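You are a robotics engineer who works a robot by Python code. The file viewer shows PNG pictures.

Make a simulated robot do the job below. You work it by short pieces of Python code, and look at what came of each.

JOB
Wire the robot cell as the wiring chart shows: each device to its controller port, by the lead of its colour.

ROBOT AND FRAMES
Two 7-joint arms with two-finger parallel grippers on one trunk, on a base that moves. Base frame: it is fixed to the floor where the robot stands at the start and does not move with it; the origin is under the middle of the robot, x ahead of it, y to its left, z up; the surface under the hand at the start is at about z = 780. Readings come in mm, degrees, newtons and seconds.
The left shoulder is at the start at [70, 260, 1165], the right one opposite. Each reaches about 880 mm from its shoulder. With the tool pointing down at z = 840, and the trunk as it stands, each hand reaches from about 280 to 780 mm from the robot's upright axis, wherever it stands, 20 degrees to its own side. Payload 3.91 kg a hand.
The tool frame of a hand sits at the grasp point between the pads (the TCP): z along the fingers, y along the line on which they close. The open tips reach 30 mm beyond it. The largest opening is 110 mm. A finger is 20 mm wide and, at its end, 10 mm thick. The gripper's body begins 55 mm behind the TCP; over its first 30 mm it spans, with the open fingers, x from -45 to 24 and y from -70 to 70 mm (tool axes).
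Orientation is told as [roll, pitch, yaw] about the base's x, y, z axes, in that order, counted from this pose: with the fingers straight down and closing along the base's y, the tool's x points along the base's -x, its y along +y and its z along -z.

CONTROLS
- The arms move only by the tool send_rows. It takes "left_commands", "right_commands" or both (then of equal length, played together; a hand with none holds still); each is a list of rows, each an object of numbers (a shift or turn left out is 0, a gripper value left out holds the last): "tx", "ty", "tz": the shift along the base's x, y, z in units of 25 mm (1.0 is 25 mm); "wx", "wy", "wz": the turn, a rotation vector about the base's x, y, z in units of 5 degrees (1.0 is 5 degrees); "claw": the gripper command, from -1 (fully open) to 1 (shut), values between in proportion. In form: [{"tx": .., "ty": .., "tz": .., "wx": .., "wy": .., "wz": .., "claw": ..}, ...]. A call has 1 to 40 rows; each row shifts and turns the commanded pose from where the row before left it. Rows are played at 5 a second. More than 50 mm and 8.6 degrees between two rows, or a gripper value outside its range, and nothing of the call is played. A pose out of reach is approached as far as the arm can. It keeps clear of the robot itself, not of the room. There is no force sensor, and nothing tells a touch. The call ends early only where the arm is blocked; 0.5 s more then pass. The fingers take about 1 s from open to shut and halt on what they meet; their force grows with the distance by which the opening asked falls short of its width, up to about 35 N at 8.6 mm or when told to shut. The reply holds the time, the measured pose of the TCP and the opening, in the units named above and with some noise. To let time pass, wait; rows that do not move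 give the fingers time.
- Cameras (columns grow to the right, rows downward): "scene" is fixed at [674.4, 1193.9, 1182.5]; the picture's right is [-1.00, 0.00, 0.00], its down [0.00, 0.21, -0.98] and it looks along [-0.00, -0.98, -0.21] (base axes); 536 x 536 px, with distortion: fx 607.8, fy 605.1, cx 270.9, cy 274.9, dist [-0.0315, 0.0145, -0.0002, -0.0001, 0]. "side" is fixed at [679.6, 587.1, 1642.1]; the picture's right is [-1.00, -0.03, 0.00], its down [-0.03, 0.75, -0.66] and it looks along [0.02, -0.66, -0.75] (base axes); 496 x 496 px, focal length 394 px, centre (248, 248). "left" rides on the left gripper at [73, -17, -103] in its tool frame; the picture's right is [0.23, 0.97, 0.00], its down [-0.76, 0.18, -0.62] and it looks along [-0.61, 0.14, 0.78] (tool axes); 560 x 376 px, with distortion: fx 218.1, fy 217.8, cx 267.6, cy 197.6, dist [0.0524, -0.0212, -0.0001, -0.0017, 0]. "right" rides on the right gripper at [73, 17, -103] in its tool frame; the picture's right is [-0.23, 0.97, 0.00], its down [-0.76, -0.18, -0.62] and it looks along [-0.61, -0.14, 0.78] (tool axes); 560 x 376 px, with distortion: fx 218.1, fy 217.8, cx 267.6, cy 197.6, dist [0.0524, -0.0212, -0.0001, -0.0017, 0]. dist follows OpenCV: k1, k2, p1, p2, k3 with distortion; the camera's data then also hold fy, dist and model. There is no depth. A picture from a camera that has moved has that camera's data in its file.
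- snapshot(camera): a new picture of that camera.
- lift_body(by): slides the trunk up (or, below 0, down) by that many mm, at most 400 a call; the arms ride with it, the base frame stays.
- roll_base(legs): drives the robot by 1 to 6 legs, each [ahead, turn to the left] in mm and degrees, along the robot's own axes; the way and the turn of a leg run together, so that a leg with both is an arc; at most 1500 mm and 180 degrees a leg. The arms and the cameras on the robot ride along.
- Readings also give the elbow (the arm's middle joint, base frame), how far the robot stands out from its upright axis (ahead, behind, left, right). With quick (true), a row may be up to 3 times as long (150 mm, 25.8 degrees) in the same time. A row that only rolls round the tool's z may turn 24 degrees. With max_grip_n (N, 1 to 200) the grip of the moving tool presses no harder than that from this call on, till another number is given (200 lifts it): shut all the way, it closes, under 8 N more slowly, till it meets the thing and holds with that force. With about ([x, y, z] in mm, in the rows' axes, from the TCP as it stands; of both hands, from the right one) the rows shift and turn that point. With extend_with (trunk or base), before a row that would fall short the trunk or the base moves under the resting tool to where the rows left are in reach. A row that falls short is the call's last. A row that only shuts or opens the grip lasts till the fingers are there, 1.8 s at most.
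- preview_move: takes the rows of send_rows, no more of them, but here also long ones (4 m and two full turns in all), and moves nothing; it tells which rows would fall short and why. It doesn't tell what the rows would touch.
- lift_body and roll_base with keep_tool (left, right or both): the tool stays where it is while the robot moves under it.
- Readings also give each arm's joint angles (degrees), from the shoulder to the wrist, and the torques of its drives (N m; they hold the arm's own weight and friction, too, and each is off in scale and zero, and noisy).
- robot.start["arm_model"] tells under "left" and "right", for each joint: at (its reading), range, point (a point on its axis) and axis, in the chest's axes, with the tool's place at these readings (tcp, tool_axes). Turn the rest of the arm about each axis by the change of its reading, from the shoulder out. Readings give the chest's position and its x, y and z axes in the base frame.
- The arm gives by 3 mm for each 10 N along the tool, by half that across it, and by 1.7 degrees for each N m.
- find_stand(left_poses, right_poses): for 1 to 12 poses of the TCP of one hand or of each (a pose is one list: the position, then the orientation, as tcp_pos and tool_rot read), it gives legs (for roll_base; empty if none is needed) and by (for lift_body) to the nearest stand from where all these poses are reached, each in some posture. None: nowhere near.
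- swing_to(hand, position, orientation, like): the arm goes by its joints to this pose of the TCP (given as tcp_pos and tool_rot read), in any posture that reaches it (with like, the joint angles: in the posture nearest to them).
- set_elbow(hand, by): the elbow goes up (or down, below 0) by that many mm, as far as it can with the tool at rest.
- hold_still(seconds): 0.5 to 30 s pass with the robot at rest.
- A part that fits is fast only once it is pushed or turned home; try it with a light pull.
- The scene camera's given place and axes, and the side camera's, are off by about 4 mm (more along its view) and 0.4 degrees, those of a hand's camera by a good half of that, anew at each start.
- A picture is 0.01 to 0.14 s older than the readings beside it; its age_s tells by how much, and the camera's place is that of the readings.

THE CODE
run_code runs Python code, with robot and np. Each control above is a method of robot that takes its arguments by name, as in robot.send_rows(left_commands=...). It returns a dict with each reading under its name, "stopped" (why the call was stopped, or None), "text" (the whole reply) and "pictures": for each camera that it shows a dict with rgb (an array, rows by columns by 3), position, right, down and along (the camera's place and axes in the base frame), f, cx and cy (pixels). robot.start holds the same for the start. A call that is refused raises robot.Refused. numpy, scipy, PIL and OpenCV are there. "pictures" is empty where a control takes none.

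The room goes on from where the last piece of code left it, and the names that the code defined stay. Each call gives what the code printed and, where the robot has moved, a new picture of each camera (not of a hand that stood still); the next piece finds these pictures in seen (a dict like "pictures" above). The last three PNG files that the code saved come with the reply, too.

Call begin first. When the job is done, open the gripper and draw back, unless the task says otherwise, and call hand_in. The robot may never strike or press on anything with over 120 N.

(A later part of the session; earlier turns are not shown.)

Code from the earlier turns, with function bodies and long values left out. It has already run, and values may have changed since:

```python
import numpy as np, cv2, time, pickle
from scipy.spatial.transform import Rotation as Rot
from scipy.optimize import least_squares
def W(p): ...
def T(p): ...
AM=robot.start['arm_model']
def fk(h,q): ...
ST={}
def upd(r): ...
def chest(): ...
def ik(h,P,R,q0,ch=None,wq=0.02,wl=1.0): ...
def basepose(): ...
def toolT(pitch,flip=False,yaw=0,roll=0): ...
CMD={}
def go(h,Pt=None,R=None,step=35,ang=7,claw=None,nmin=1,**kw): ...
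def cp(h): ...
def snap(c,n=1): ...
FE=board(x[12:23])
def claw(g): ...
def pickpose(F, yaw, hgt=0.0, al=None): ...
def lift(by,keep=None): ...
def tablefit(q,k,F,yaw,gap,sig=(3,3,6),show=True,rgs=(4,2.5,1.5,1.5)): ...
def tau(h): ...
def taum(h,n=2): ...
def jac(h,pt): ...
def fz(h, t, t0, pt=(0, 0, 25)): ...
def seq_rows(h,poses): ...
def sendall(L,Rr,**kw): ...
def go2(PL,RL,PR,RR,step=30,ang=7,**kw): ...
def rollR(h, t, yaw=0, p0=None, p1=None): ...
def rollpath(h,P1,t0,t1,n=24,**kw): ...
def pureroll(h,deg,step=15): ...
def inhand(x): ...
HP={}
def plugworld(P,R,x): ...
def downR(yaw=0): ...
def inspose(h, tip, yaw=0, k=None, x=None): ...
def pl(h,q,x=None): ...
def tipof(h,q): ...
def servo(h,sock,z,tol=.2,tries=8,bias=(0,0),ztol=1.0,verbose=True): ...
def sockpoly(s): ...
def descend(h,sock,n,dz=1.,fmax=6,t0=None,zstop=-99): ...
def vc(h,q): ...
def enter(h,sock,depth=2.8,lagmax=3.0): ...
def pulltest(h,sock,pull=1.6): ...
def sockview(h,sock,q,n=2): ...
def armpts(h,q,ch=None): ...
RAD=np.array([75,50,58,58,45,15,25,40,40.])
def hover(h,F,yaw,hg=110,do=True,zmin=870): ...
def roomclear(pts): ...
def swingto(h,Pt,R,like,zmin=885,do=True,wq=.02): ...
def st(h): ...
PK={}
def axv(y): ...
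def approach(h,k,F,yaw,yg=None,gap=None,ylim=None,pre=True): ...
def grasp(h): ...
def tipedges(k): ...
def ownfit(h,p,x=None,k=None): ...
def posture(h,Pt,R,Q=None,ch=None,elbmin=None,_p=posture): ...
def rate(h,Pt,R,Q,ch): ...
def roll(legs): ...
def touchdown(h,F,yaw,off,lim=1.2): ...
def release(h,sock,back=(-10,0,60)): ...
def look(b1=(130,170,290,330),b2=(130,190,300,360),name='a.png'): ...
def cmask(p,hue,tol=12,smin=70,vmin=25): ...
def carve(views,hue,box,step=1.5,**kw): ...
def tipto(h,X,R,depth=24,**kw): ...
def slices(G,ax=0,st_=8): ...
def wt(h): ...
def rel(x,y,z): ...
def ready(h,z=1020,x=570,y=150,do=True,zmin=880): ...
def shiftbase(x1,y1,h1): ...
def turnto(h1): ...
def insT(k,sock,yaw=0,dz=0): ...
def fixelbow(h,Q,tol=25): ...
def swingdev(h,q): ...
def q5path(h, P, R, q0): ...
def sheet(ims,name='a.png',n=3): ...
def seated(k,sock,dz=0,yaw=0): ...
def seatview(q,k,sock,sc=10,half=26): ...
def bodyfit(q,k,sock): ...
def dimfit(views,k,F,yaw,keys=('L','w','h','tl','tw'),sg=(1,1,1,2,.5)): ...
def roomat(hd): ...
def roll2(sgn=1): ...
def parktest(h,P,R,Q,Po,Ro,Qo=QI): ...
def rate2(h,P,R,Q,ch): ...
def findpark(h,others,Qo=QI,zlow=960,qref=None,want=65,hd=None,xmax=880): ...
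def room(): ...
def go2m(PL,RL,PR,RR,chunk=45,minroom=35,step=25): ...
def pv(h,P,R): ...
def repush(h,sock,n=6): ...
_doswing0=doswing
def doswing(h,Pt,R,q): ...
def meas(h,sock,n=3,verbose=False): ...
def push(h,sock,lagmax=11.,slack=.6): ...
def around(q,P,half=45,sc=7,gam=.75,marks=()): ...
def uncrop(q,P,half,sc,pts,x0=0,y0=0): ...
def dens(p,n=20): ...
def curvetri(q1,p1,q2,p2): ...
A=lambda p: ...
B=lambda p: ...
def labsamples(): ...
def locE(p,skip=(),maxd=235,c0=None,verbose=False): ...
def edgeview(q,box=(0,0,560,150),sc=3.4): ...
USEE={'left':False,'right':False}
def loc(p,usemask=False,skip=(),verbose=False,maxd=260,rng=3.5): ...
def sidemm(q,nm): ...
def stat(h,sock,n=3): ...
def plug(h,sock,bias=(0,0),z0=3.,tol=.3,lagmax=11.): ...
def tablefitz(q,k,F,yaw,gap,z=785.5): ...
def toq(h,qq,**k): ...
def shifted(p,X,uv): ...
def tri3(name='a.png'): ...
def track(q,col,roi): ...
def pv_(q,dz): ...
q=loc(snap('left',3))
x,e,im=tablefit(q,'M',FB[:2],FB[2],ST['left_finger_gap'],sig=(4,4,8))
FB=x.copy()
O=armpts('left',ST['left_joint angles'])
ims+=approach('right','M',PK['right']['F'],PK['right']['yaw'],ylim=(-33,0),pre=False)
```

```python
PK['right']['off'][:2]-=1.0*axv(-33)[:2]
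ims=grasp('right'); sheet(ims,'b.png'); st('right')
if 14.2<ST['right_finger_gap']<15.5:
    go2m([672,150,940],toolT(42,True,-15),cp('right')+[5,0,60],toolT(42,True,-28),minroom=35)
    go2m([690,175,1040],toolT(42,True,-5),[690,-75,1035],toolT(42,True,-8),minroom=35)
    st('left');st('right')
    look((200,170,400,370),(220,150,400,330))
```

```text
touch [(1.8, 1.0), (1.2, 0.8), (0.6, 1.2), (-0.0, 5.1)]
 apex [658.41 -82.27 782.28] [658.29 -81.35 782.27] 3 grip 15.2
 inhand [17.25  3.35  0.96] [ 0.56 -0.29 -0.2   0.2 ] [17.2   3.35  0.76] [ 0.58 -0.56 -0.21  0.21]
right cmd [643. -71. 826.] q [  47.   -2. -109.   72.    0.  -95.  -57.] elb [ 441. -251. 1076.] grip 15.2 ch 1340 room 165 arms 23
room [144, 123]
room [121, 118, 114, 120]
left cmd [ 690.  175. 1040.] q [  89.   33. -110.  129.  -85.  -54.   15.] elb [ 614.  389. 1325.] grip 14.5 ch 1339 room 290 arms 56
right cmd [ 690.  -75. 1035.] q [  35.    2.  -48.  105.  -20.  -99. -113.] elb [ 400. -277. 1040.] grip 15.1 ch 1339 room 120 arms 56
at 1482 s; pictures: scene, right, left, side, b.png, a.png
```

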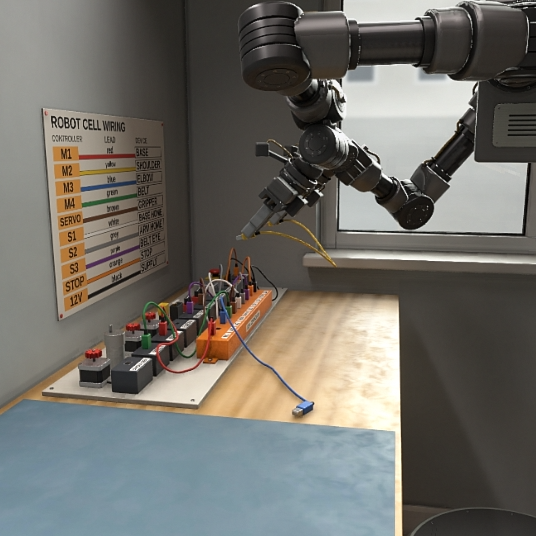

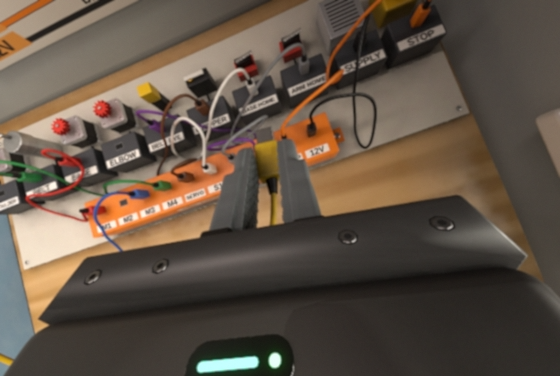

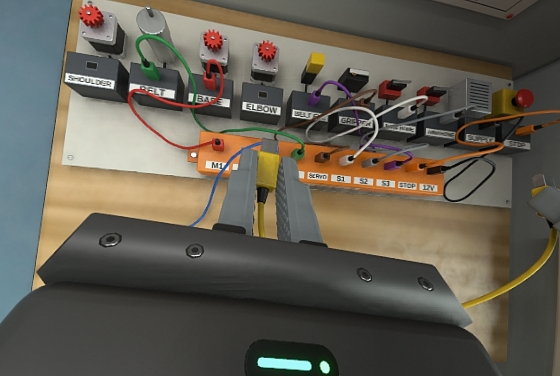

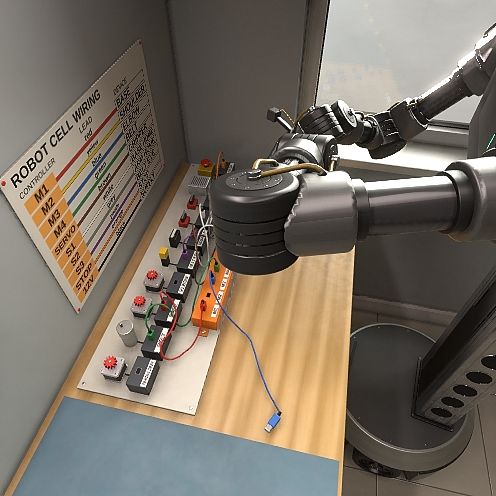

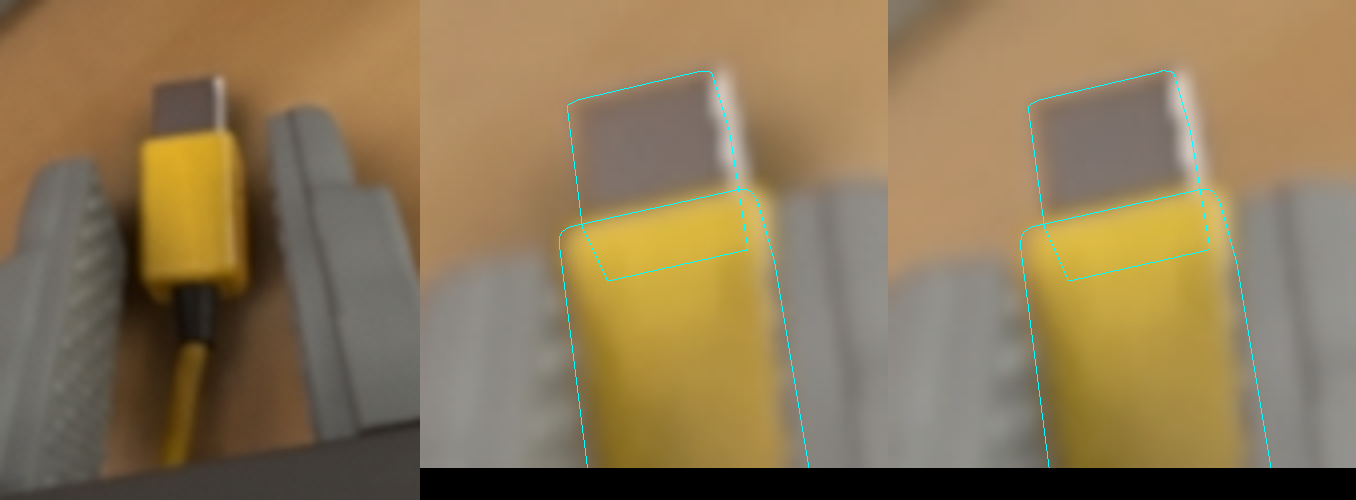

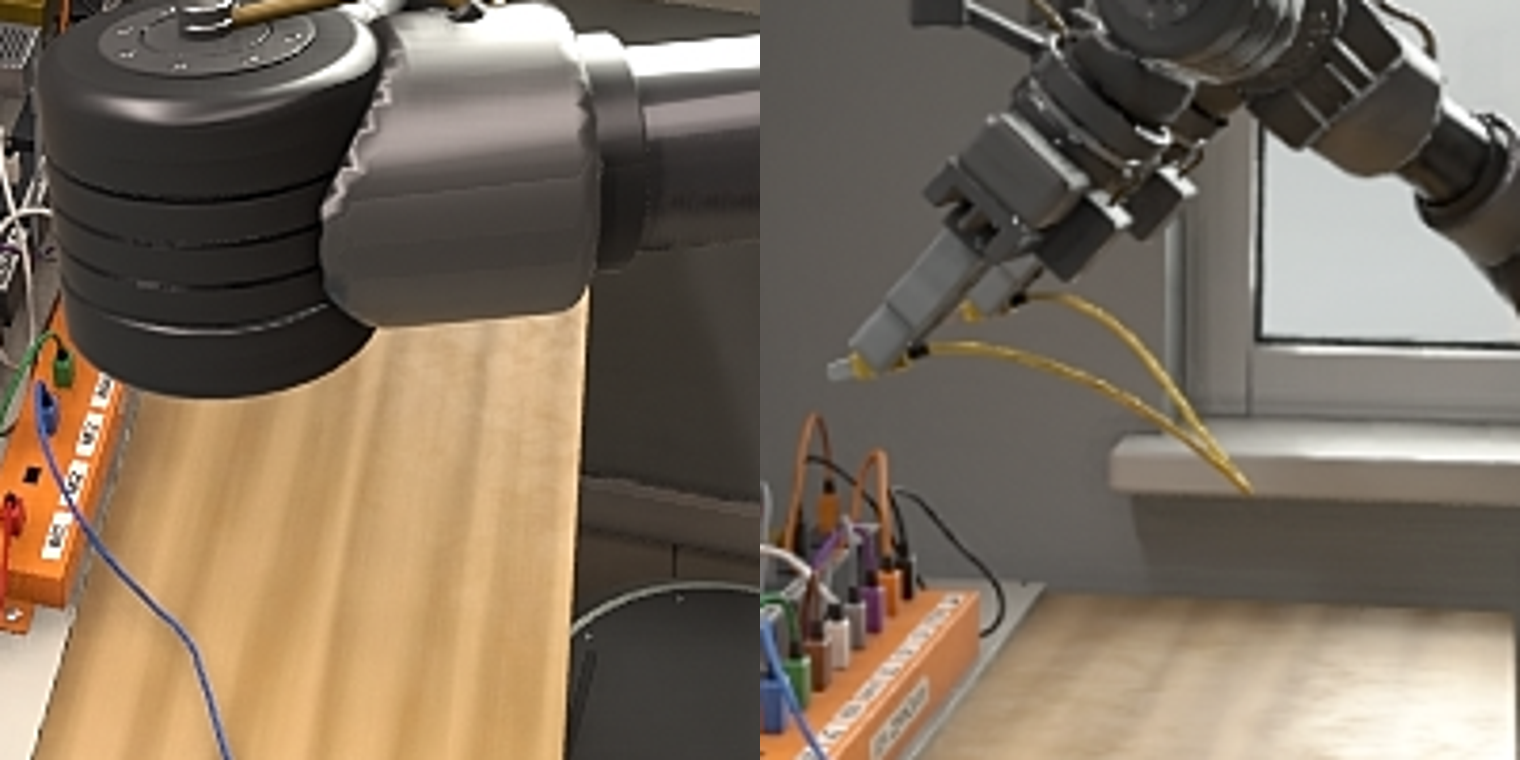

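```python
go2m([710,150,1040],toolT(54,True,2),[690,-100,1040],toolT(42,True,-8)); st('left')
upd(robot.set_elbow(hand='left',by=-270.)); st('left')
```

```text
room [115, 109]
left cmd [ 710.  150. 1040.] q [ 102.    2. -144.  124.  -84.  -57.   60.] elb [ 625.  201. 1391.] grip 14.5 ch 1339 room 265 arms 50
left cmd [ 710.  150. 1040.] q [ 102.    2. -144.  124.  -84.  -57.   60.] elb [ 624.  199. 1391.] grip 14.5 ch 1338 room 267 arms 49
at 1486 s; pictures: scene, right, left, side
```

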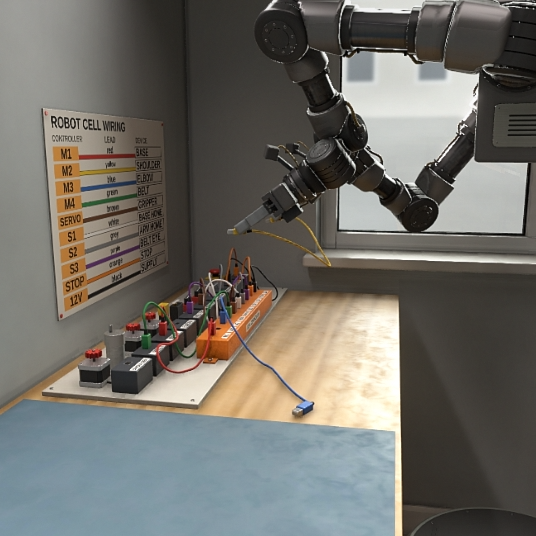

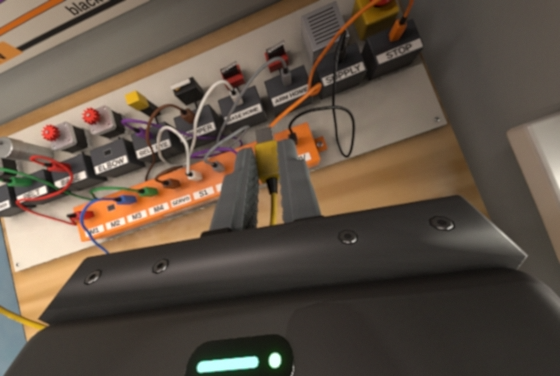

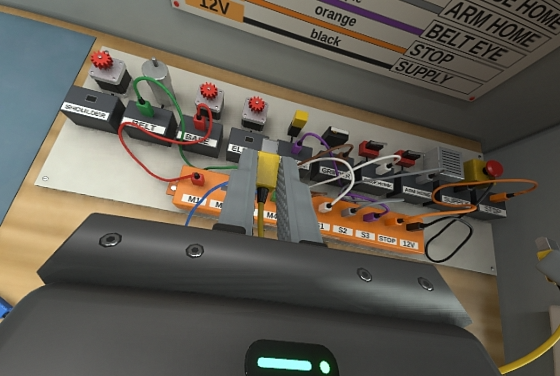

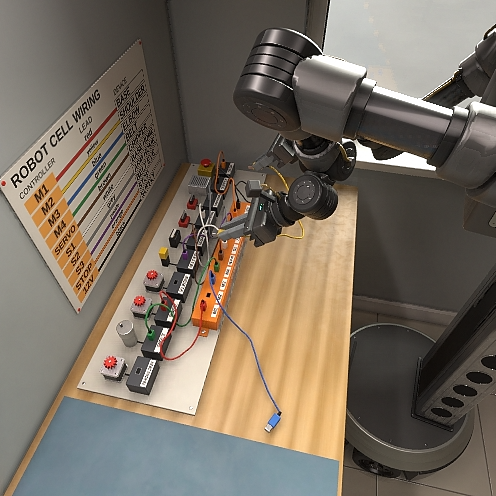

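```python
print(np.array(AM['left']['range']))
def nullpath(h,P,R,q0,zgoal=1060):
    c,C=chest(); Pc=C.T@(W(P)-c); Rc=C.T@R; rg=np.array(AM[h]['range']); q=np.array(q0,float)
    def res(q):
        p,r,pts,_=fk(h,q); return np.r_[p-Pc,3*np.degrees(Rot.from_matrix(r@Rc.T).as_rotvec())]
    def solve(q):
        for i in range(12):
            r=res(q); J=np.array([(res(q+np.eye(7)[k]*.01)-r)/.01 for k in range(7)]).T; dq=-np.linalg.pinv(J)@r; q=q+dq*min(1,15/max(1e-9,abs(dq).max()))
            if np.abs(r).max()<.05: break
        return q,J
    q,J=solve(q); out=[]; n0=None
    for i in range(120):
        n=np.linalg.svd(J)[2][-1]
        n=n*np.sign(n[2]) if n0 is None else n*np.sign(n@n0)
        n0=n; out.append(q.copy())
        if T(C@fk(h,q)[2][3]+c)[2]<zgoal: break
        q,J=solve(q+4*n)
    out=np.array(out); m=np.minimum(out-rg[:,0],rg[:,1]-out); return m.min(0).round(),out[0].round(),out[-1].round()
for P,pi_,yw in (([710,150,1040],54,2),([690,175,1040],54,-10),([690,175,1040],62,-10),([690,175,1040],54,-25),([660,200,1060],66,-10),([660,200,1060],60,10)):
    print(P,pi_,yw,*nullpath('left',np.array(P,float),toolT(pi_,True,yw),ST['left_joint angles']))
```

```text
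[[ -66.  170.]
 [ -23.  147.]
 [-147.  147.]
 [   2.  144.]
 [ -84.   84.]
 [-115.  115.]
 [-172.  172.]]
[710, 150, 1040] 54 2 [  68.   26.    3.   20. -125.   47.   78.] [ 102.    3. -144.  124.  -83.  -57.   59.] [  39.   12.  -59.  120. -209.  -67.   94.]
[690, 175, 1040] 54 -10 [ 69.  41.   7.  13. -85.  40. 141.] [ 101.   21. -140.  131.  -64.  -72.   21.] [  36.   18.  -39.  130. -169.  -75.   31.]
[690, 175, 1040] 62 -10 [  87.    1.  -46.   13. -196.   45.   -4.] [  82.  -22. -193.  130. -132.  -69.  155.] [  27.   36.  -71.  131. -280.  -68.  174.]
[690, 175, 1040] 54 -25 [70. 61. -5. 14. 22. 56. 83.] [ 100.   43. -152.  130.   23.  -59.  -80.] [ 19.  38. -19. 130. -62. -59. -89.]
[660, 200, 1060] 66 -10 [  92.    6.  -57.    1. -178.   55.  -21.] [  74.  -17. -204.  143. -162.  -50.  193.] [  27.   38.  -76.  140. -262.  -60.  158.]
[660, 200, 1060] 60 10 [  75.    7.  -16.    4. -120.   67.   52.] [  95.  -16. -163.  138. -110.  -48.  120.] [  39.   17.  -71.  140. -204.  -43.  103.]
at 1486 s; pictures: none, as the robot has not moved
```

```python
P=np.array([695,160,1040.]); R=toolT(50,True,-26); print(pv('left',P,R)); go('left',P,R,step=20,ang=5); st('left')
print(*nullpath('left',cp('left'),CMD['left'][1],ST['left_joint angles']))
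r=upd(robot.set_elbow(hand='left',by=-300.)); st('left'); print(r['text'][:200])
```

```text
ok
left cmd [ 695.  160. 1040.] q [  90.   49. -123.  129.  -17.  -57.  -63.] elb [ 564.  487. 1322.] grip 14.5 ch 1340 room 284 arms 101
[80. 54. 24. 15. -2. 55. 98.] [  90.   49. -123.  129.  -16.  -56.  -63.] [ 25.  31. -17. 128. -86. -60. -74.]
left cmd [ 695.  160. 1040.] q [ 26.  32. -19. 128. -83. -59. -74.] elb [ 453.  431. 1061.] grip 14.5 ch 1340 room 285 arms 103
time: 1491.1
left_tcp_pos: [712.1, 28.6, 1039.7]
left_tool_rot: [0.0, 50.0, 143.3]
left_finger_gap: 14.5
left_joint angles: [25.9, 32.5, -19.0, 127.8, -83.0, -59.4, -73.6]
left_joint torques: [13.76,
at 1491 s; pictures: scene, left, side
```

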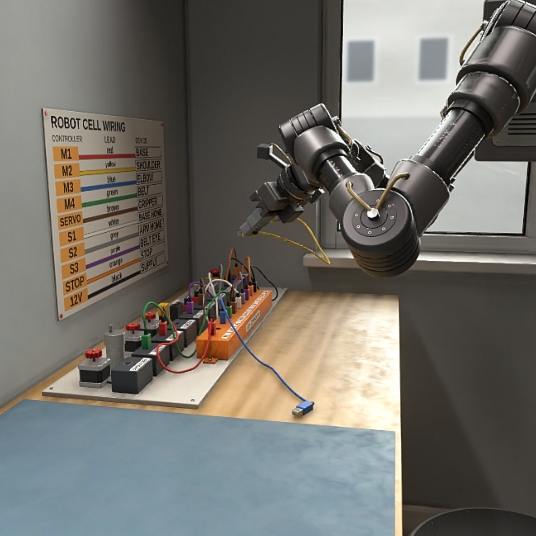

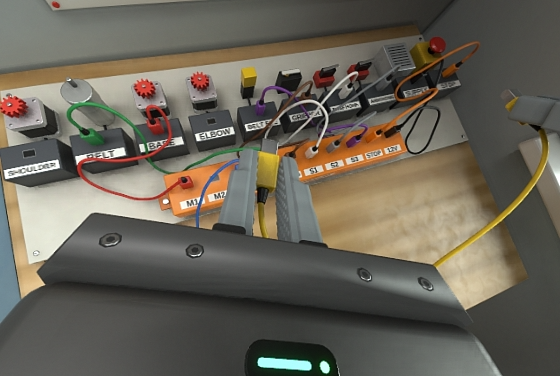

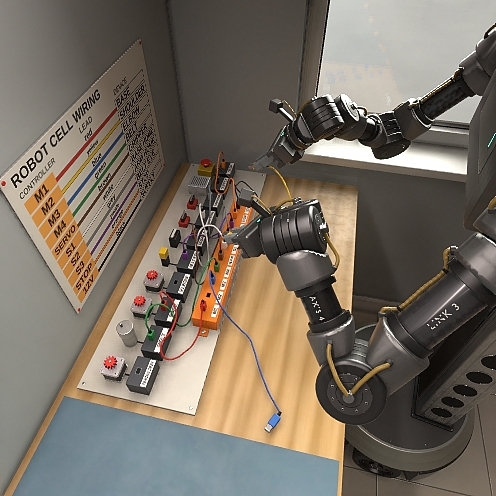

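```python
hd=basepose()[2]
go2m([710,90,1045],toolT(40,True,-24),[685,-165,1045],toolT(41,True,-9)); st('left')
go2m(rel(560,128,1055),toolT(42,True,hd),rel(560,-128,1055),toolT(42,True,hd)); st('left'); st('right')
if T(ST['left_elbow'])[2]<1120:
    turnto(15); roll2(); upd(robot.hold_still(seconds=1))
look((190,190,370,370),(200,160,380,340))
```

```text
room [97, 87]
left cmd [ 710.   90. 1045.] q [ 66.  33. -70. 118. -84. -52. -33.] elb [ 588.  393. 1210.] grip 14.5 ch 1339 room 273 arms 84
room [84, 80]
left cmd [ 720.   55. 1055.] q [  88.   18. -102.  113.  -84.  -48.    7.] elb [ 633.  292. 1323.] grip 14.5 ch 1341 room 261 arms 64
right cmd [ 678. -197. 1055.] q [  24.    6.  -26.  117.  -18.  -99. -136.] elb [ 343. -300. 1008.] grip 15.1 ch 1341 room 80 arms 64
at 1496 s; pictures: scene, right, left, side, a.png
```

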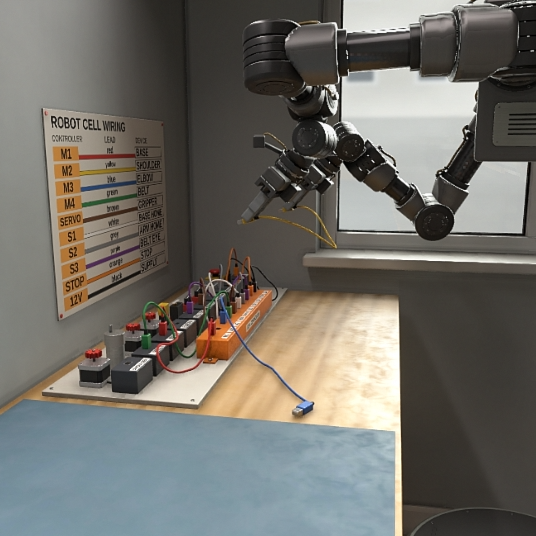

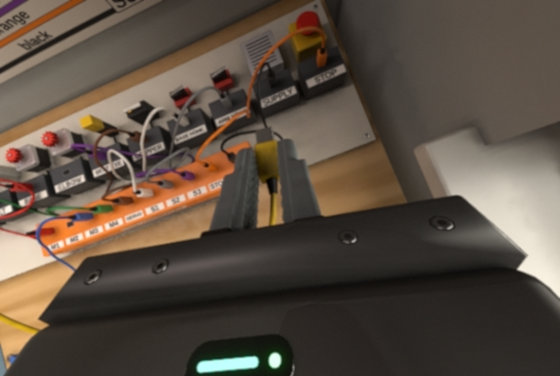

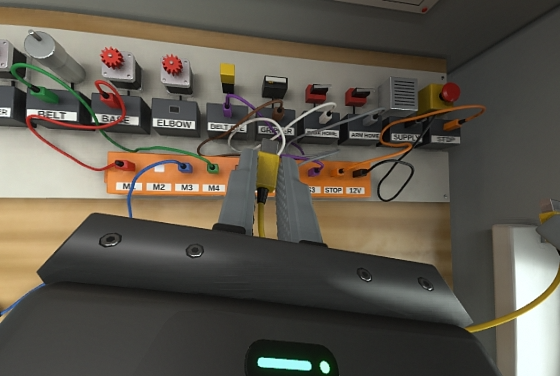

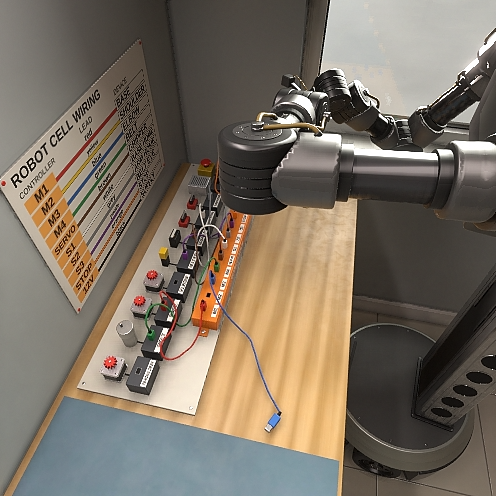

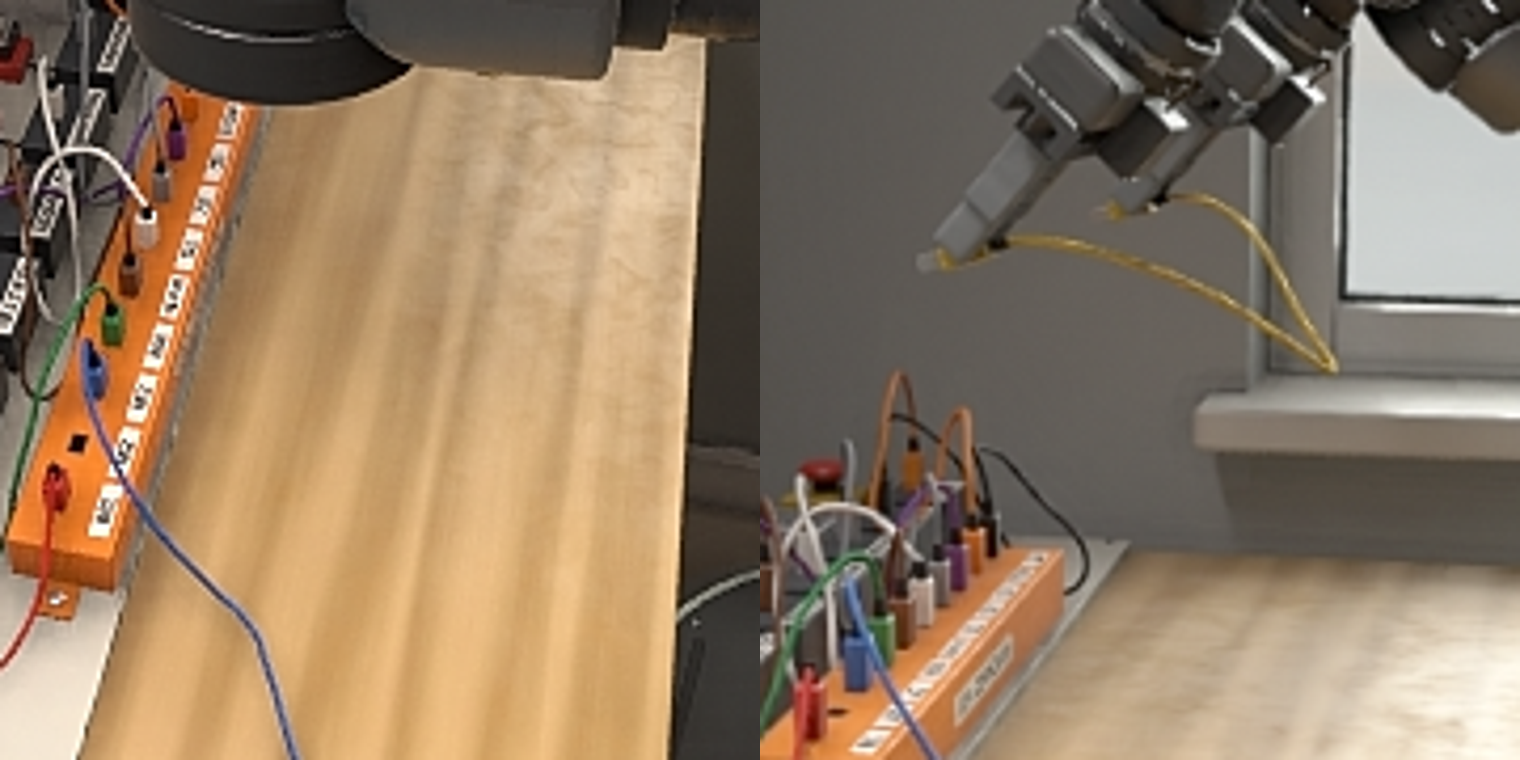

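```python
def simpath(h,q0,poses,n=8):
    c,C=chest(); rg=np.array(AM[h]['range']); q=np.array(q0,float); p,r,_,_=fk(h,q); P0,R0_=T(C@p+c),C@r; out=[]; mm=99
    for P1,R1 in poses:
        w=Rot.from_matrix(R1@R0_.T).as_rotvec()
        for t in np.linspace(0,1,n+1)[1:]:
            Pc=C.T@(W(P0+(np.array(P1)-P0)*t)-c); Rc=C.T@Rot.from_rotvec(w*t).as_matrix()@R0_; qp=q.copy()
            def f(q):
                p,r,_,_=fk(h,q); return np.r_[p-Pc,3*np.degrees(Rot.from_matrix(r@Rc.T).as_rotvec()),.02*(q-qp)]
            s=least_squares(f,np.clip(q,rg[:,0]+.1,rg[:,1]-.1),bounds=(rg[:,0],rg[:,1]),max_nfev=25); q=s.x
        P0,R0_=np.array(P1,float),R1; out.append((q.round(),round(float(np.abs(s.fun[:6]).max()),1),round(T(C@fk(h,q)[2][3]+c)[2])))
    return out,q
q0=ST['left_joint angles']
for pi_,z in ((25,1030),(35,980),(42,930)):
    o,q1=simpath('left',q0,[([695,160,1040],toolT(50,True,-26)),([690,140,z],toolT(pi_,True,-26)),([690,110,z],toolT(pi_,True,12)),([715,70,1050],toolT(42,True,12)),(rel(560,128,1055),toolT(42,True,-9.5))])
    print(pi_,z,*o,sep='\n  ')
```

```text
25
  1030
  (array([ 72.,  53., -97., 128., -31., -57., -67.]), 0.0, 1259)
  (array([  88.,   38., -101.,  119.,  -67.,  -30.,  -30.]), 0.0, 1323)
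  (array([  93.,   19., -108.,  112.,  -84.,  -27.,   26.]), 0.0, 1348)
  (array([ 100.,    3., -123.,  109.,  -84.,  -34.,   43.]), 0.0, 1388)
  (array([ 100.,   13., -121.,  115.,  -68.,  -44.,   12.]), 0.0, 1391)
35
  980
  (array([ 72.,  53., -97., 128., -31., -57., -67.]), 0.0, 1259)
  (array([  76.,   42., -101.,  119.,  -51.,  -47.,  -46.]), 0.0, 1261)
  (array([  88.,   13., -118.,  110.,  -84.,  -42.,   36.]), 0.0, 1313)
  (array([ 100.,    3., -123.,  109.,  -84.,  -34.,   43.]), 0.0, 1388)
  (array([ 100.,   13., -121.,  115.,  -68.,  -44.,   12.]), 0.0, 1391)
42
  930
  (array([ 72.,  53., -97., 128., -31., -57., -67.]), 0.0, 1259)
  (array([  62.,   46., -100.,  115.,  -21.,  -54.,  -75.]), 0.0, 1202)
  (array([  82.,    8., -125.,  104.,  -84.,  -52.,   41.]), 0.0, 1269)
  (array([ 100.,    3., -123.,  109.,  -84.,  -34.,   43.]), 0.0, 1388)
  (array([ 100.,   13., -121.,  115.,  -68.,  -44.,   12.]), 0.0, 1391)
at 1496 s; pictures: none, as the robot has not moved
```

```python
c,C=chest(); hd=basepose()[2]
Pt_,Rt_=rel(560,128,1055),toolT(42,True,hd)
qt=ik('left',W(Pt_),Rt_,[33,18,-51,118,25,-100,-152],wq=.02,wl=0)[0]; print(qt.round())
O=armpts('right',ST['right_joint angles'])
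def showpath(qs,n=6):
    for a,b in zip(qs[:-1],qs[1:]):
        for t in np.linspace(0,1,n+1)[1:]:
            q=np.array(a)+(np.array(b)-np.array(a))*t; p,r,_,_=fk('left',q); P=T(C@p+c); z=T(C@r[:,2]); xx=T(C@r[:,0]); A_=armpts('left',q)
            print(q.round(),P.round(),'pitch %.0f yaw %.0f'%(np.degrees(np.arccos(-z[2])),np.degrees(np.arctan2(z[1],z[0]))),'x',xx.round(2),'dist %.0f gap %.0f low %.0f'%(np.linalg.norm(P-cp('right')),(np.linalg.norm(A_[:,None]-O[None],axis=2)-RAD[:,None]-RAD[None]).min(),(A_[:,2]-RAD).min()))
showpath([ST['left_joint angles'],qt],8)
```

```text
[  33.   17.  -50.  117.   25.  -99. -153.]
[ 81.  18. -96. 114. -70. -55. -13.] [ 694.  -19. 1053.] pitch 45 yaw -28 x [ 0.69 -0.19  0.7 ] dist 179 gap 13 low 1017
[ 75.  18. -89. 114. -57. -61. -33.] [ 679.  -71. 1069.] pitch 53 yaw -37 x [ 0.61 -0.18  0.78] dist 127 gap -15 low 1036
[ 68.  18. -83. 115. -43. -67. -53.] [ 678.  -98. 1094.] pitch 60 yaw -39 x [ 0.52 -0.13  0.84] dist 106 gap -23 low 1064
[ 61.  17. -76. 115. -29. -74. -73.] [ 689. -101. 1116.] pitch 64 yaw -35 x [ 0.47 -0.08  0.88] dist 115 gap -22 low 1087
[ 54.  17. -70. 115. -16. -80. -93.] [ 706.  -80. 1125.] pitch 64 yaw -28 x [ 0.45 -0.05  0.89] dist 140 gap -16 low 1057
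[  47.   17.  -63.  116.   -2.  -86. -113.] [ 722.  -42. 1117.] pitch 60 yaw -20 x [ 0.5  -0.06  0.86] dist 173 gap -2 low 1024
[  40.   17.  -57.  116.   12.  -93. -133.] [ 728.    5. 1093.] pitch 53 yaw -14 x [ 0.6  -0.09  0.79] dist 212 gap 27 low 995
[  33.   17.  -50.  117.   25.  -99. -153.] [ 720.   55. 1055.] pitch 42 yaw -9 x [ 0.73 -0.12  0.67] dist 256 gap 67 low 968
at 1496 s; pictures: none, as the robot has not moved
```

```python
def fixedpath(h,qa,qb,P,n=6):
    c,C=chest(); Pc=C.T@(W(P)-c); out=[]; qa=np.array(qa,float); qb=np.array(qb,float); x=qa[[0,1,3]]
    for t in np.linspace(0,1,n+1)[1:]:
        q=qa+(qb-qa)*t
        def f(x):
            qq=q.copy(); qq[[0,1,3]]=x; return fk(h,qq)[0]-Pc
        x=least_squares(f,x).x; q[[0,1,3]]=x; out.append(q)
    return out
qs_=fixedpath('left',ST['left_joint angles'],qt,Pt_)
showpath([ST['left_joint angles']]+qs_,2)
```

```text
[ 84.  24. -98. 116. -75. -52.  -6.] [ 716.   49. 1052.] pitch 43 yaw -19 x [ 0.72 -0.13  0.68] dist 250 gap 69 low 1015
[ 79.  30. -94. 118. -66. -57. -19.] [ 720.   55. 1055.] pitch 47 yaw -23 x [ 0.68 -0.12  0.72] dist 256 gap 82 low 1020
[ 74.  32. -89. 119. -57. -61. -33.] [ 717.   49. 1054.] pitch 51 yaw -26 x [ 0.64 -0.11  0.76] dist 250 gap 81 low 1020
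[ 68.  35. -85. 120. -47. -65. -46.] [ 720.   55. 1055.] pitch 54 yaw -25 x [ 0.59 -0.1   0.8 ] dist 256 gap 87 low 1022
[ 62.  36. -81. 120. -38. -69. -59.] [ 719.   50. 1056.] pitch 57 yaw -24 x [ 0.55 -0.1   0.83] dist 251 gap 81 low 1025
[ 56.  36. -76. 121. -29. -74. -73.] [ 720.   55. 1055.] pitch 58 yaw -21 x [ 0.52 -0.1   0.85] dist 256 gap 83 low 1024
[ 50.  34. -72. 121. -20. -78. -86.] [ 720.   51. 1058.] pitch 59 yaw -18 x [ 0.51 -0.11  0.85] dist 252 gap 76 low 1027
[ 45.  32. -67. 121. -11. -82. -99.] [ 720.   55. 1055.] pitch 58 yaw -15 x [ 0.52 -0.11  0.84] dist 256 gap 75 low 1024
[  41.   29.  -63.  120.   -2.  -86. -113.] [ 721.   53. 1059.] pitch 56 yaw -12 x [ 0.55 -0.12  0.83] dist 254 gap 69 low 1015
[  37.   25.  -59.  119.    7.  -91. -126.] [ 720.   55. 1055.] pitch 52 yaw -9 x [ 0.61 -0.12  0.78] dist 256 gap 68 low 995
[  35.   21.  -54.  118.   16.  -95. -140.] [ 722.   55. 1058.] pitch 48 yaw -8 x [ 0.66 -0.12  0.74] dist 256 gap 66 low 981
[  33.   17.  -50.  117.   25.  -99. -153.] [ 720.   55. 1055.] pitch 42 yaw -9 x [ 0.73 -0.12  0.67] dist 256 gap 67 low 968
at 1496 s; pictures: none, as the robot has not moved
```

```python
for qq in qs_:
    p,r,_,_=fk('left',qq); _doswing0('left',T(C@p+c),C@r,qq)
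    dq=np.abs(np.array(ST['left_joint angles'])-qq).max()
    if dq>35: print('off path'); break
st('left'); st('right')
```

```text
left cmd [ 720.   55. 1055.] q [ 79.  29. -93. 118. -67. -57. -18.] elb [ 614.  367. 1273.] grip 14.5 ch 1339 room 261 arms 81
left cmd [ 720.   55. 1055.] q [ 69.  36. -86. 120. -47. -65. -45.] elb [ 586.  408. 1225.] grip 14.5 ch 1342 room 259 arms 87
left cmd [ 720.   55. 1055.] q [ 55.  36. -75. 121. -32. -74. -71.] elb [ 555.  416. 1161.] grip 14.5 ch 1339 room 257 arms 84
left cmd [ 720.   55. 1055.] q [ 45.  32. -67. 121. -14. -82. -97.] elb [ 527.  401. 1114.] grip 14.5 ch 1342 room 256 arms 75
left cmd [ 720.   55. 1055.] q [  36.   24.  -56.  119.    1.  -91. -123.] elb [ 498.  362. 1063.] grip 14.5 ch 1339 room 257 arms 67
left cmd [ 720.   55. 1055.] q [  32.   16.  -47.  117.   21.  -99. -151.] elb [ 479.  314. 1037.] grip 14.5 ch 1339 room 261 arms 67
left cmd [ 720.   55. 1055.] q [  32.   16.  -47.  117.   21.  -99. -151.] elb [ 479.  314. 1037.] grip 14.5 ch 1339 room 261 arms 67
right cmd [ 678. -197. 1055.] q [  24.    6.  -26.  117.  -18.  -99. -136.] elb [ 343. -298. 1007.] grip 15.1 ch 1339 room 80 arms 67
at 1504 s; pictures: scene, side
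```

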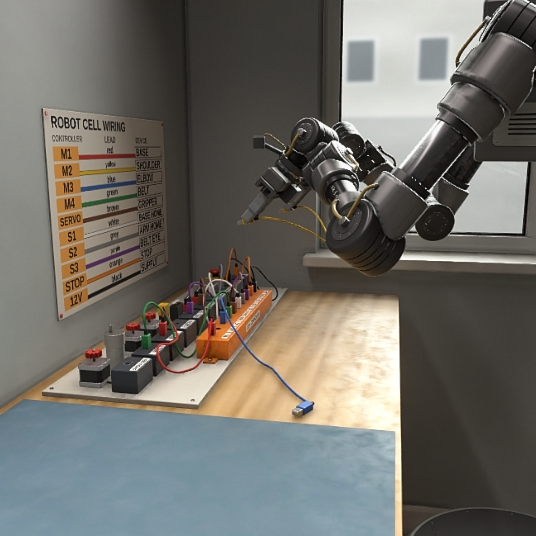

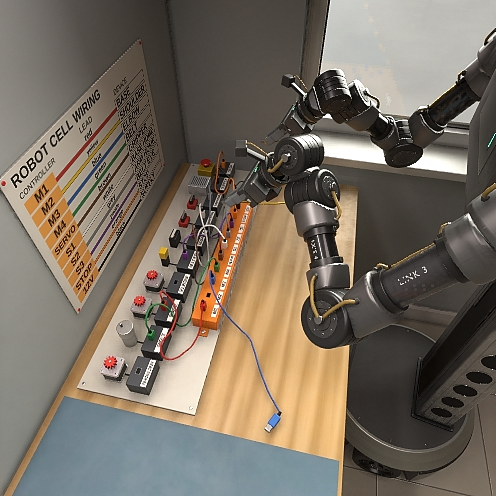

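```python
turnto(15); roll2(); upd(robot.hold_still(seconds=1))
look((190,190,370,370),(200,160,380,340))
```

```text
base [140.6  22.5  14.8] None
[140.6  22.5  14.8]
right cmd [ 722.   45. 1056.] q [ 28.  12. -38. 117.   3. -99. -54.] elb [ 486. -219. 1023.] grip 15.1 ch 1340 room 146 arms 138
right cmd [ 722.   45. 1056.] q [  34.   17.  -51.  117.   26. -100.   27.] elb [ 517. -238. 1047.] grip 15.2 ch 1341 room 149 arms 64
left cmd [ 653.  292. 1056.] q [ 30.  14. -43. 117.  13. -99.  32.] elb [ 324.  416. 1031.] grip 14.6 ch 1341 room 326 arms 64
at 1512 s; pictures: scene, right, left, side, a.png
```

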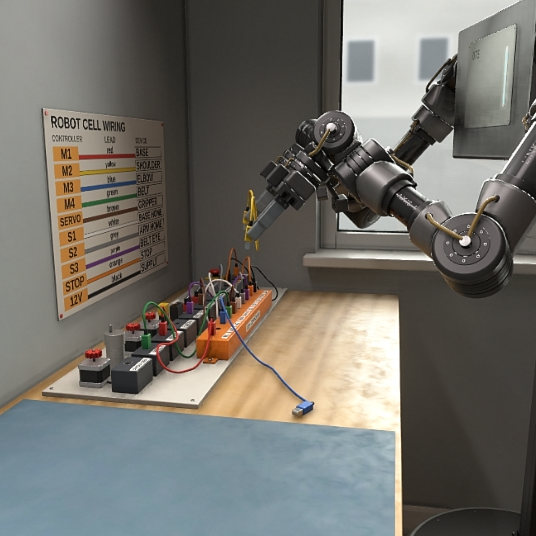

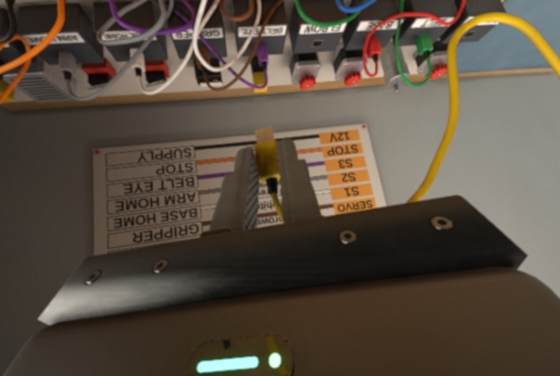

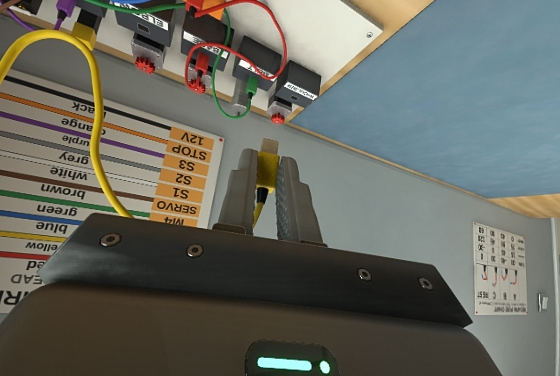

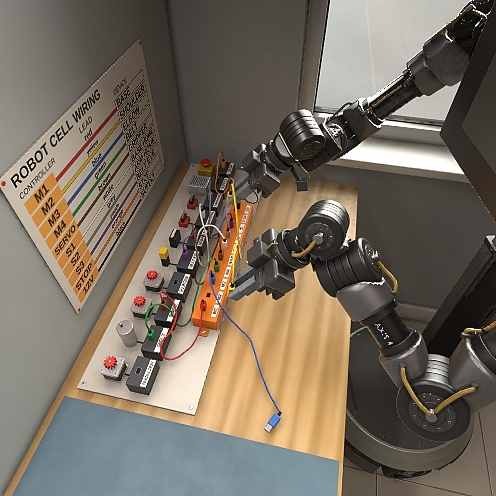

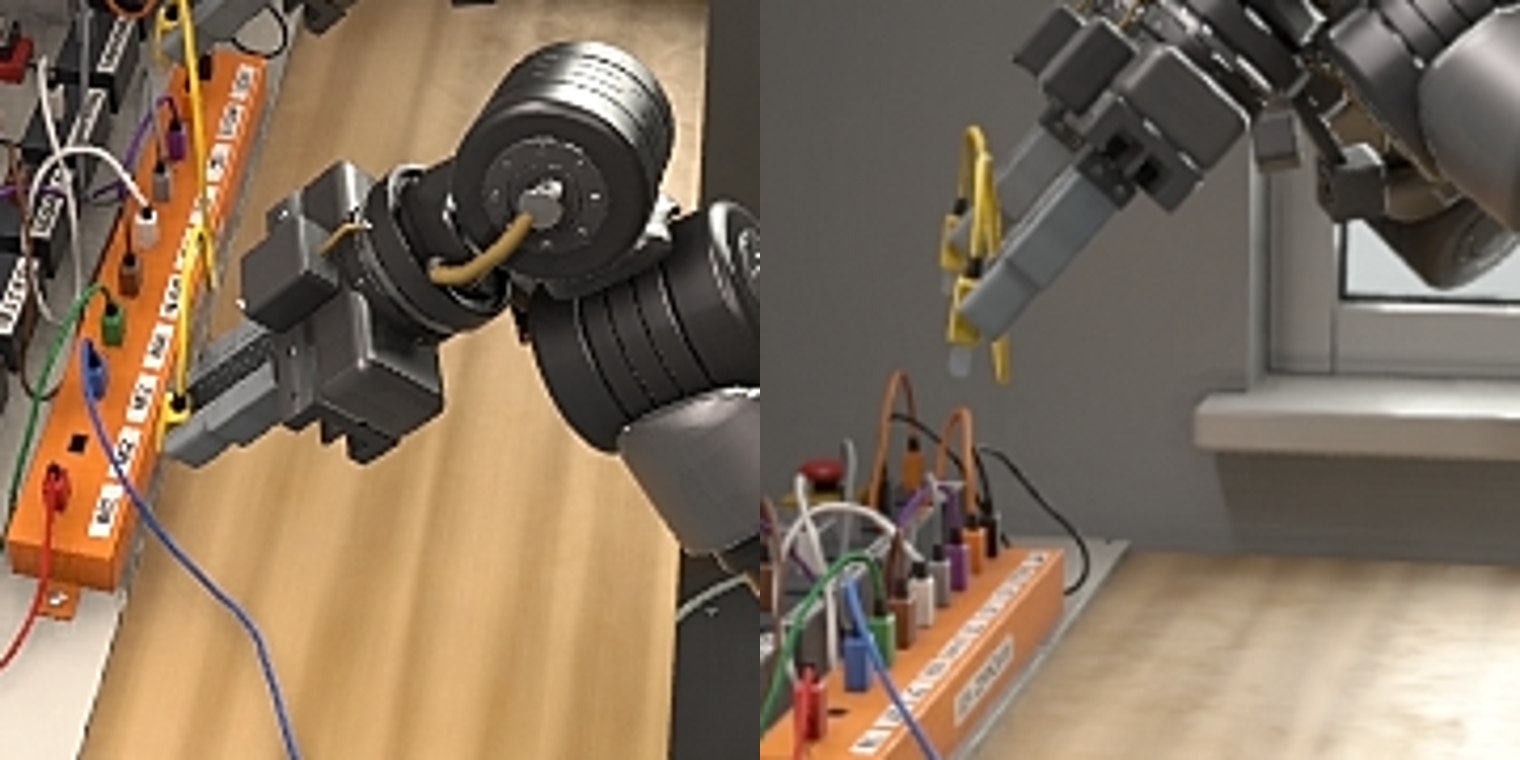

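```python
PL_,RL_=inspose('left',FE['SHOULDER']+[-20,0,185]); PR_,RR_=inspose('right',[765,150,829+195])
go2m(PL_,RL_,PR_,RR_); lift(-38); st('left'); st('right')
PL_,RL_=inspose('left',FE['SHOULDER']+[0,0,45]); PR_,RR_=inspose('right',[755,150,829+120])
go2m(PL_,RL_,PR_,RR_); st('left'); st('right'); USEE['left']=True
d,rot,q=meas('left','SHOULDER',verbose=True); print(d,rot,q['ng'])
look((100,230,280,410),(90,230,270,410))
```

```text
room [171, 197, 224, 243, 242]
left cmd [ 821.  403. 1022.] q [ 47.  -7.   4.  71.   2. -85. -17.] elb [ 439.  323. 1068.] grip 14.5 ch 1303 room 162 arms 83
right cmd [ 742.  150. 1034.] q [  48.   -0.  -56.   91.   27. -109.   40.] elb [ 554. -110. 1063.] grip 15.2 ch 1303 room 240 arms 83
room [245, 244, 239]
left cmd [839. 403. 921.] q [ 45.  -7.   6.  54.   0. -67. -17.] elb [ 433.  324. 1060.] grip 14.5 ch 1302 room 146 arms 83
right cmd [734. 150. 998.] q [  45.    1.  -59.   91.   27. -105.   43.] elb [ 541. -120. 1046.] grip 15.1 ch 1302 room 239 arms 83
locE [-2.41 -0.04  0.2   0.    0.01 -0.09  0.1 ] {np.str_('L_BASE'): 21, np.str_('L_BELT'): 64, np.str_('L_SHOULDER'): 88} [] rms 0.10 inl 0.99
[-3.66 -1.43 45.52] [ 0.03 -0.08 -0.08] 3
at 1523 s; pictures: scene, right, left, side, a.png
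```

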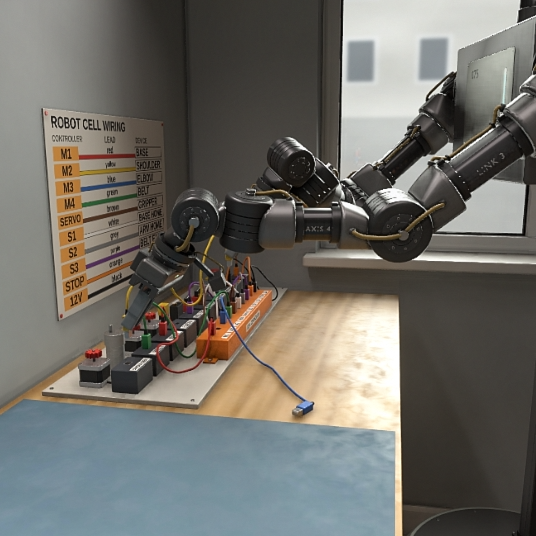

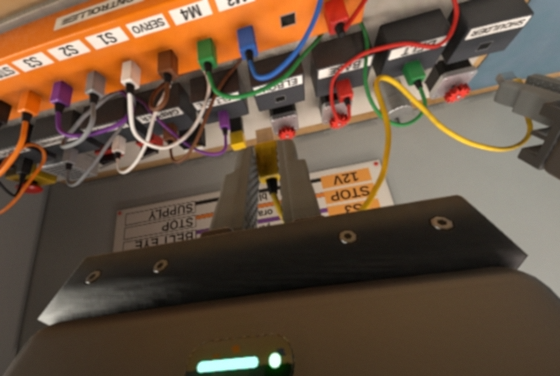

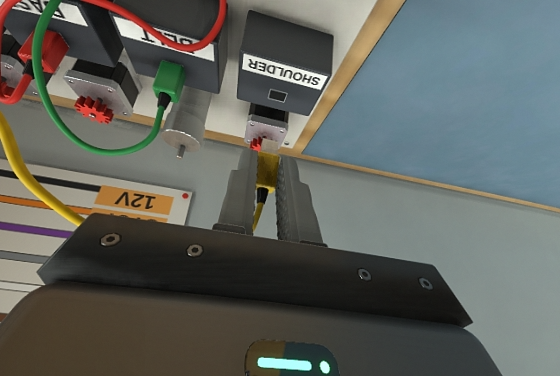

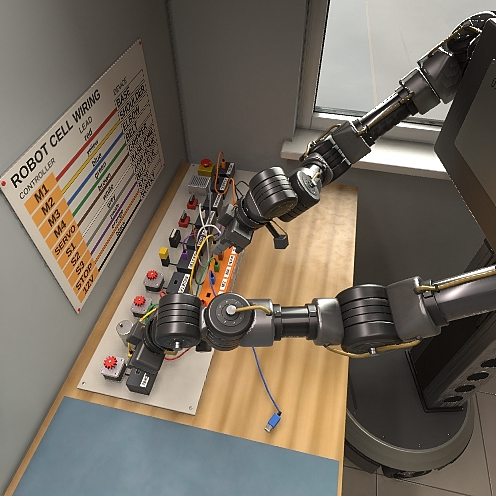

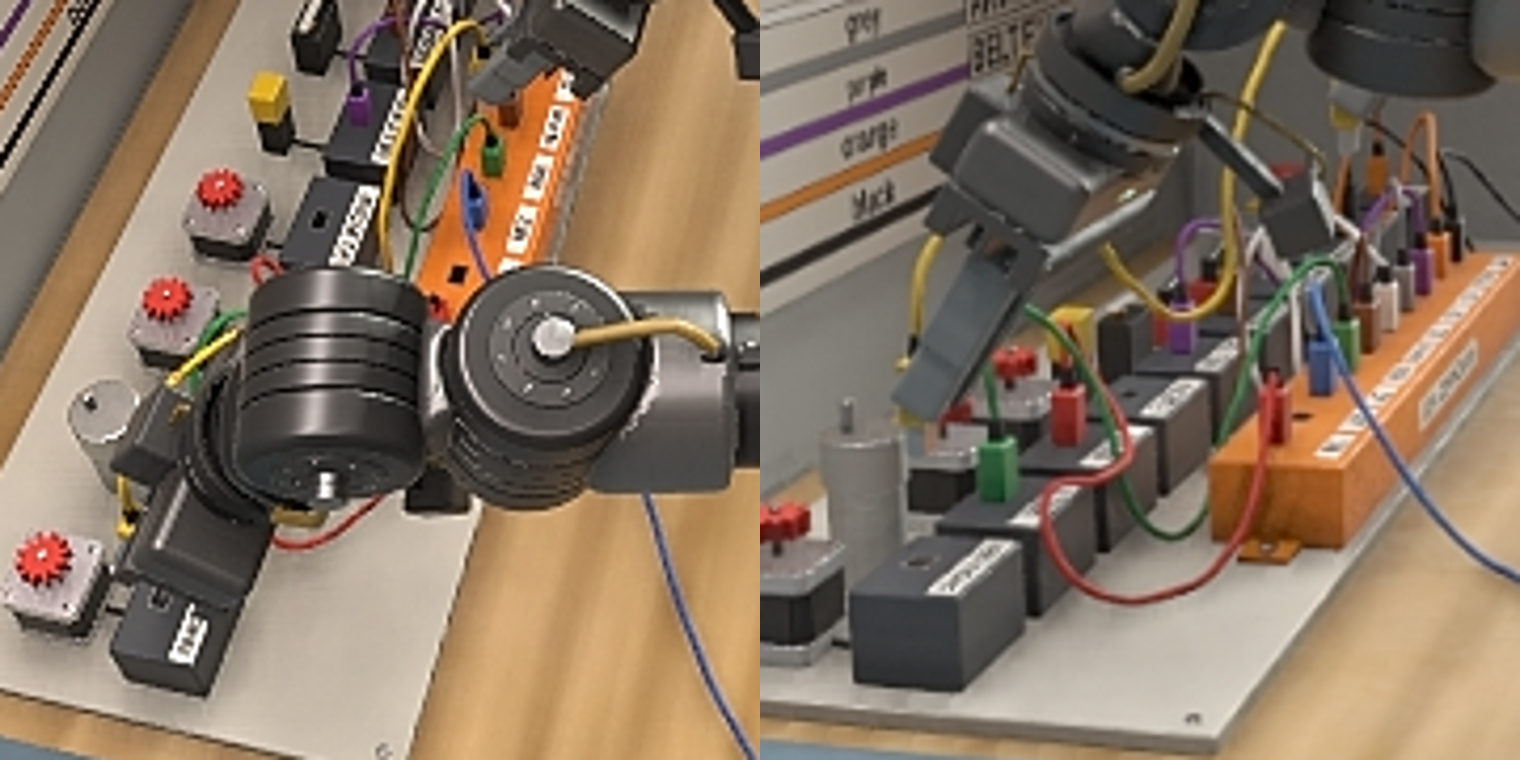

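```python
HP['left']['minf']=2; HP['left']['see']=True
d,q=servo('left','SHOULDER',20,tol=1,ztol=3,tries=3); print(q['feat'])
x,r,im=ownfit('left',q); print(x,r,HP['left']['x']); sheet([im,sockview('left','SHOULDER',q)])
```

```text
servo [-3.69 -1.42 45.57] [ 0.04 -0.08 -0.06] 4
 servo [ 2.03  0.48 19.66] [-0.06  0.04 -0.09] 4
 servo [-0.53 -0.21 20.51] [-0.   -0.16 -0.07] 4
[(np.str_('L_BASE'), 26), (np.str_('L_BELT'), 51), (np.str_('L_SHOULDER'), 86), ('SHOULDER', 0)]
[15.28  3.35 -0.48  0.    0.    0.  ] [-0.24  0.16  0.36 -0.35] [15.94  3.35 -0.4   0.    0.    0.  ]
at 1525 s; pictures: scene, left, side, a.png
```

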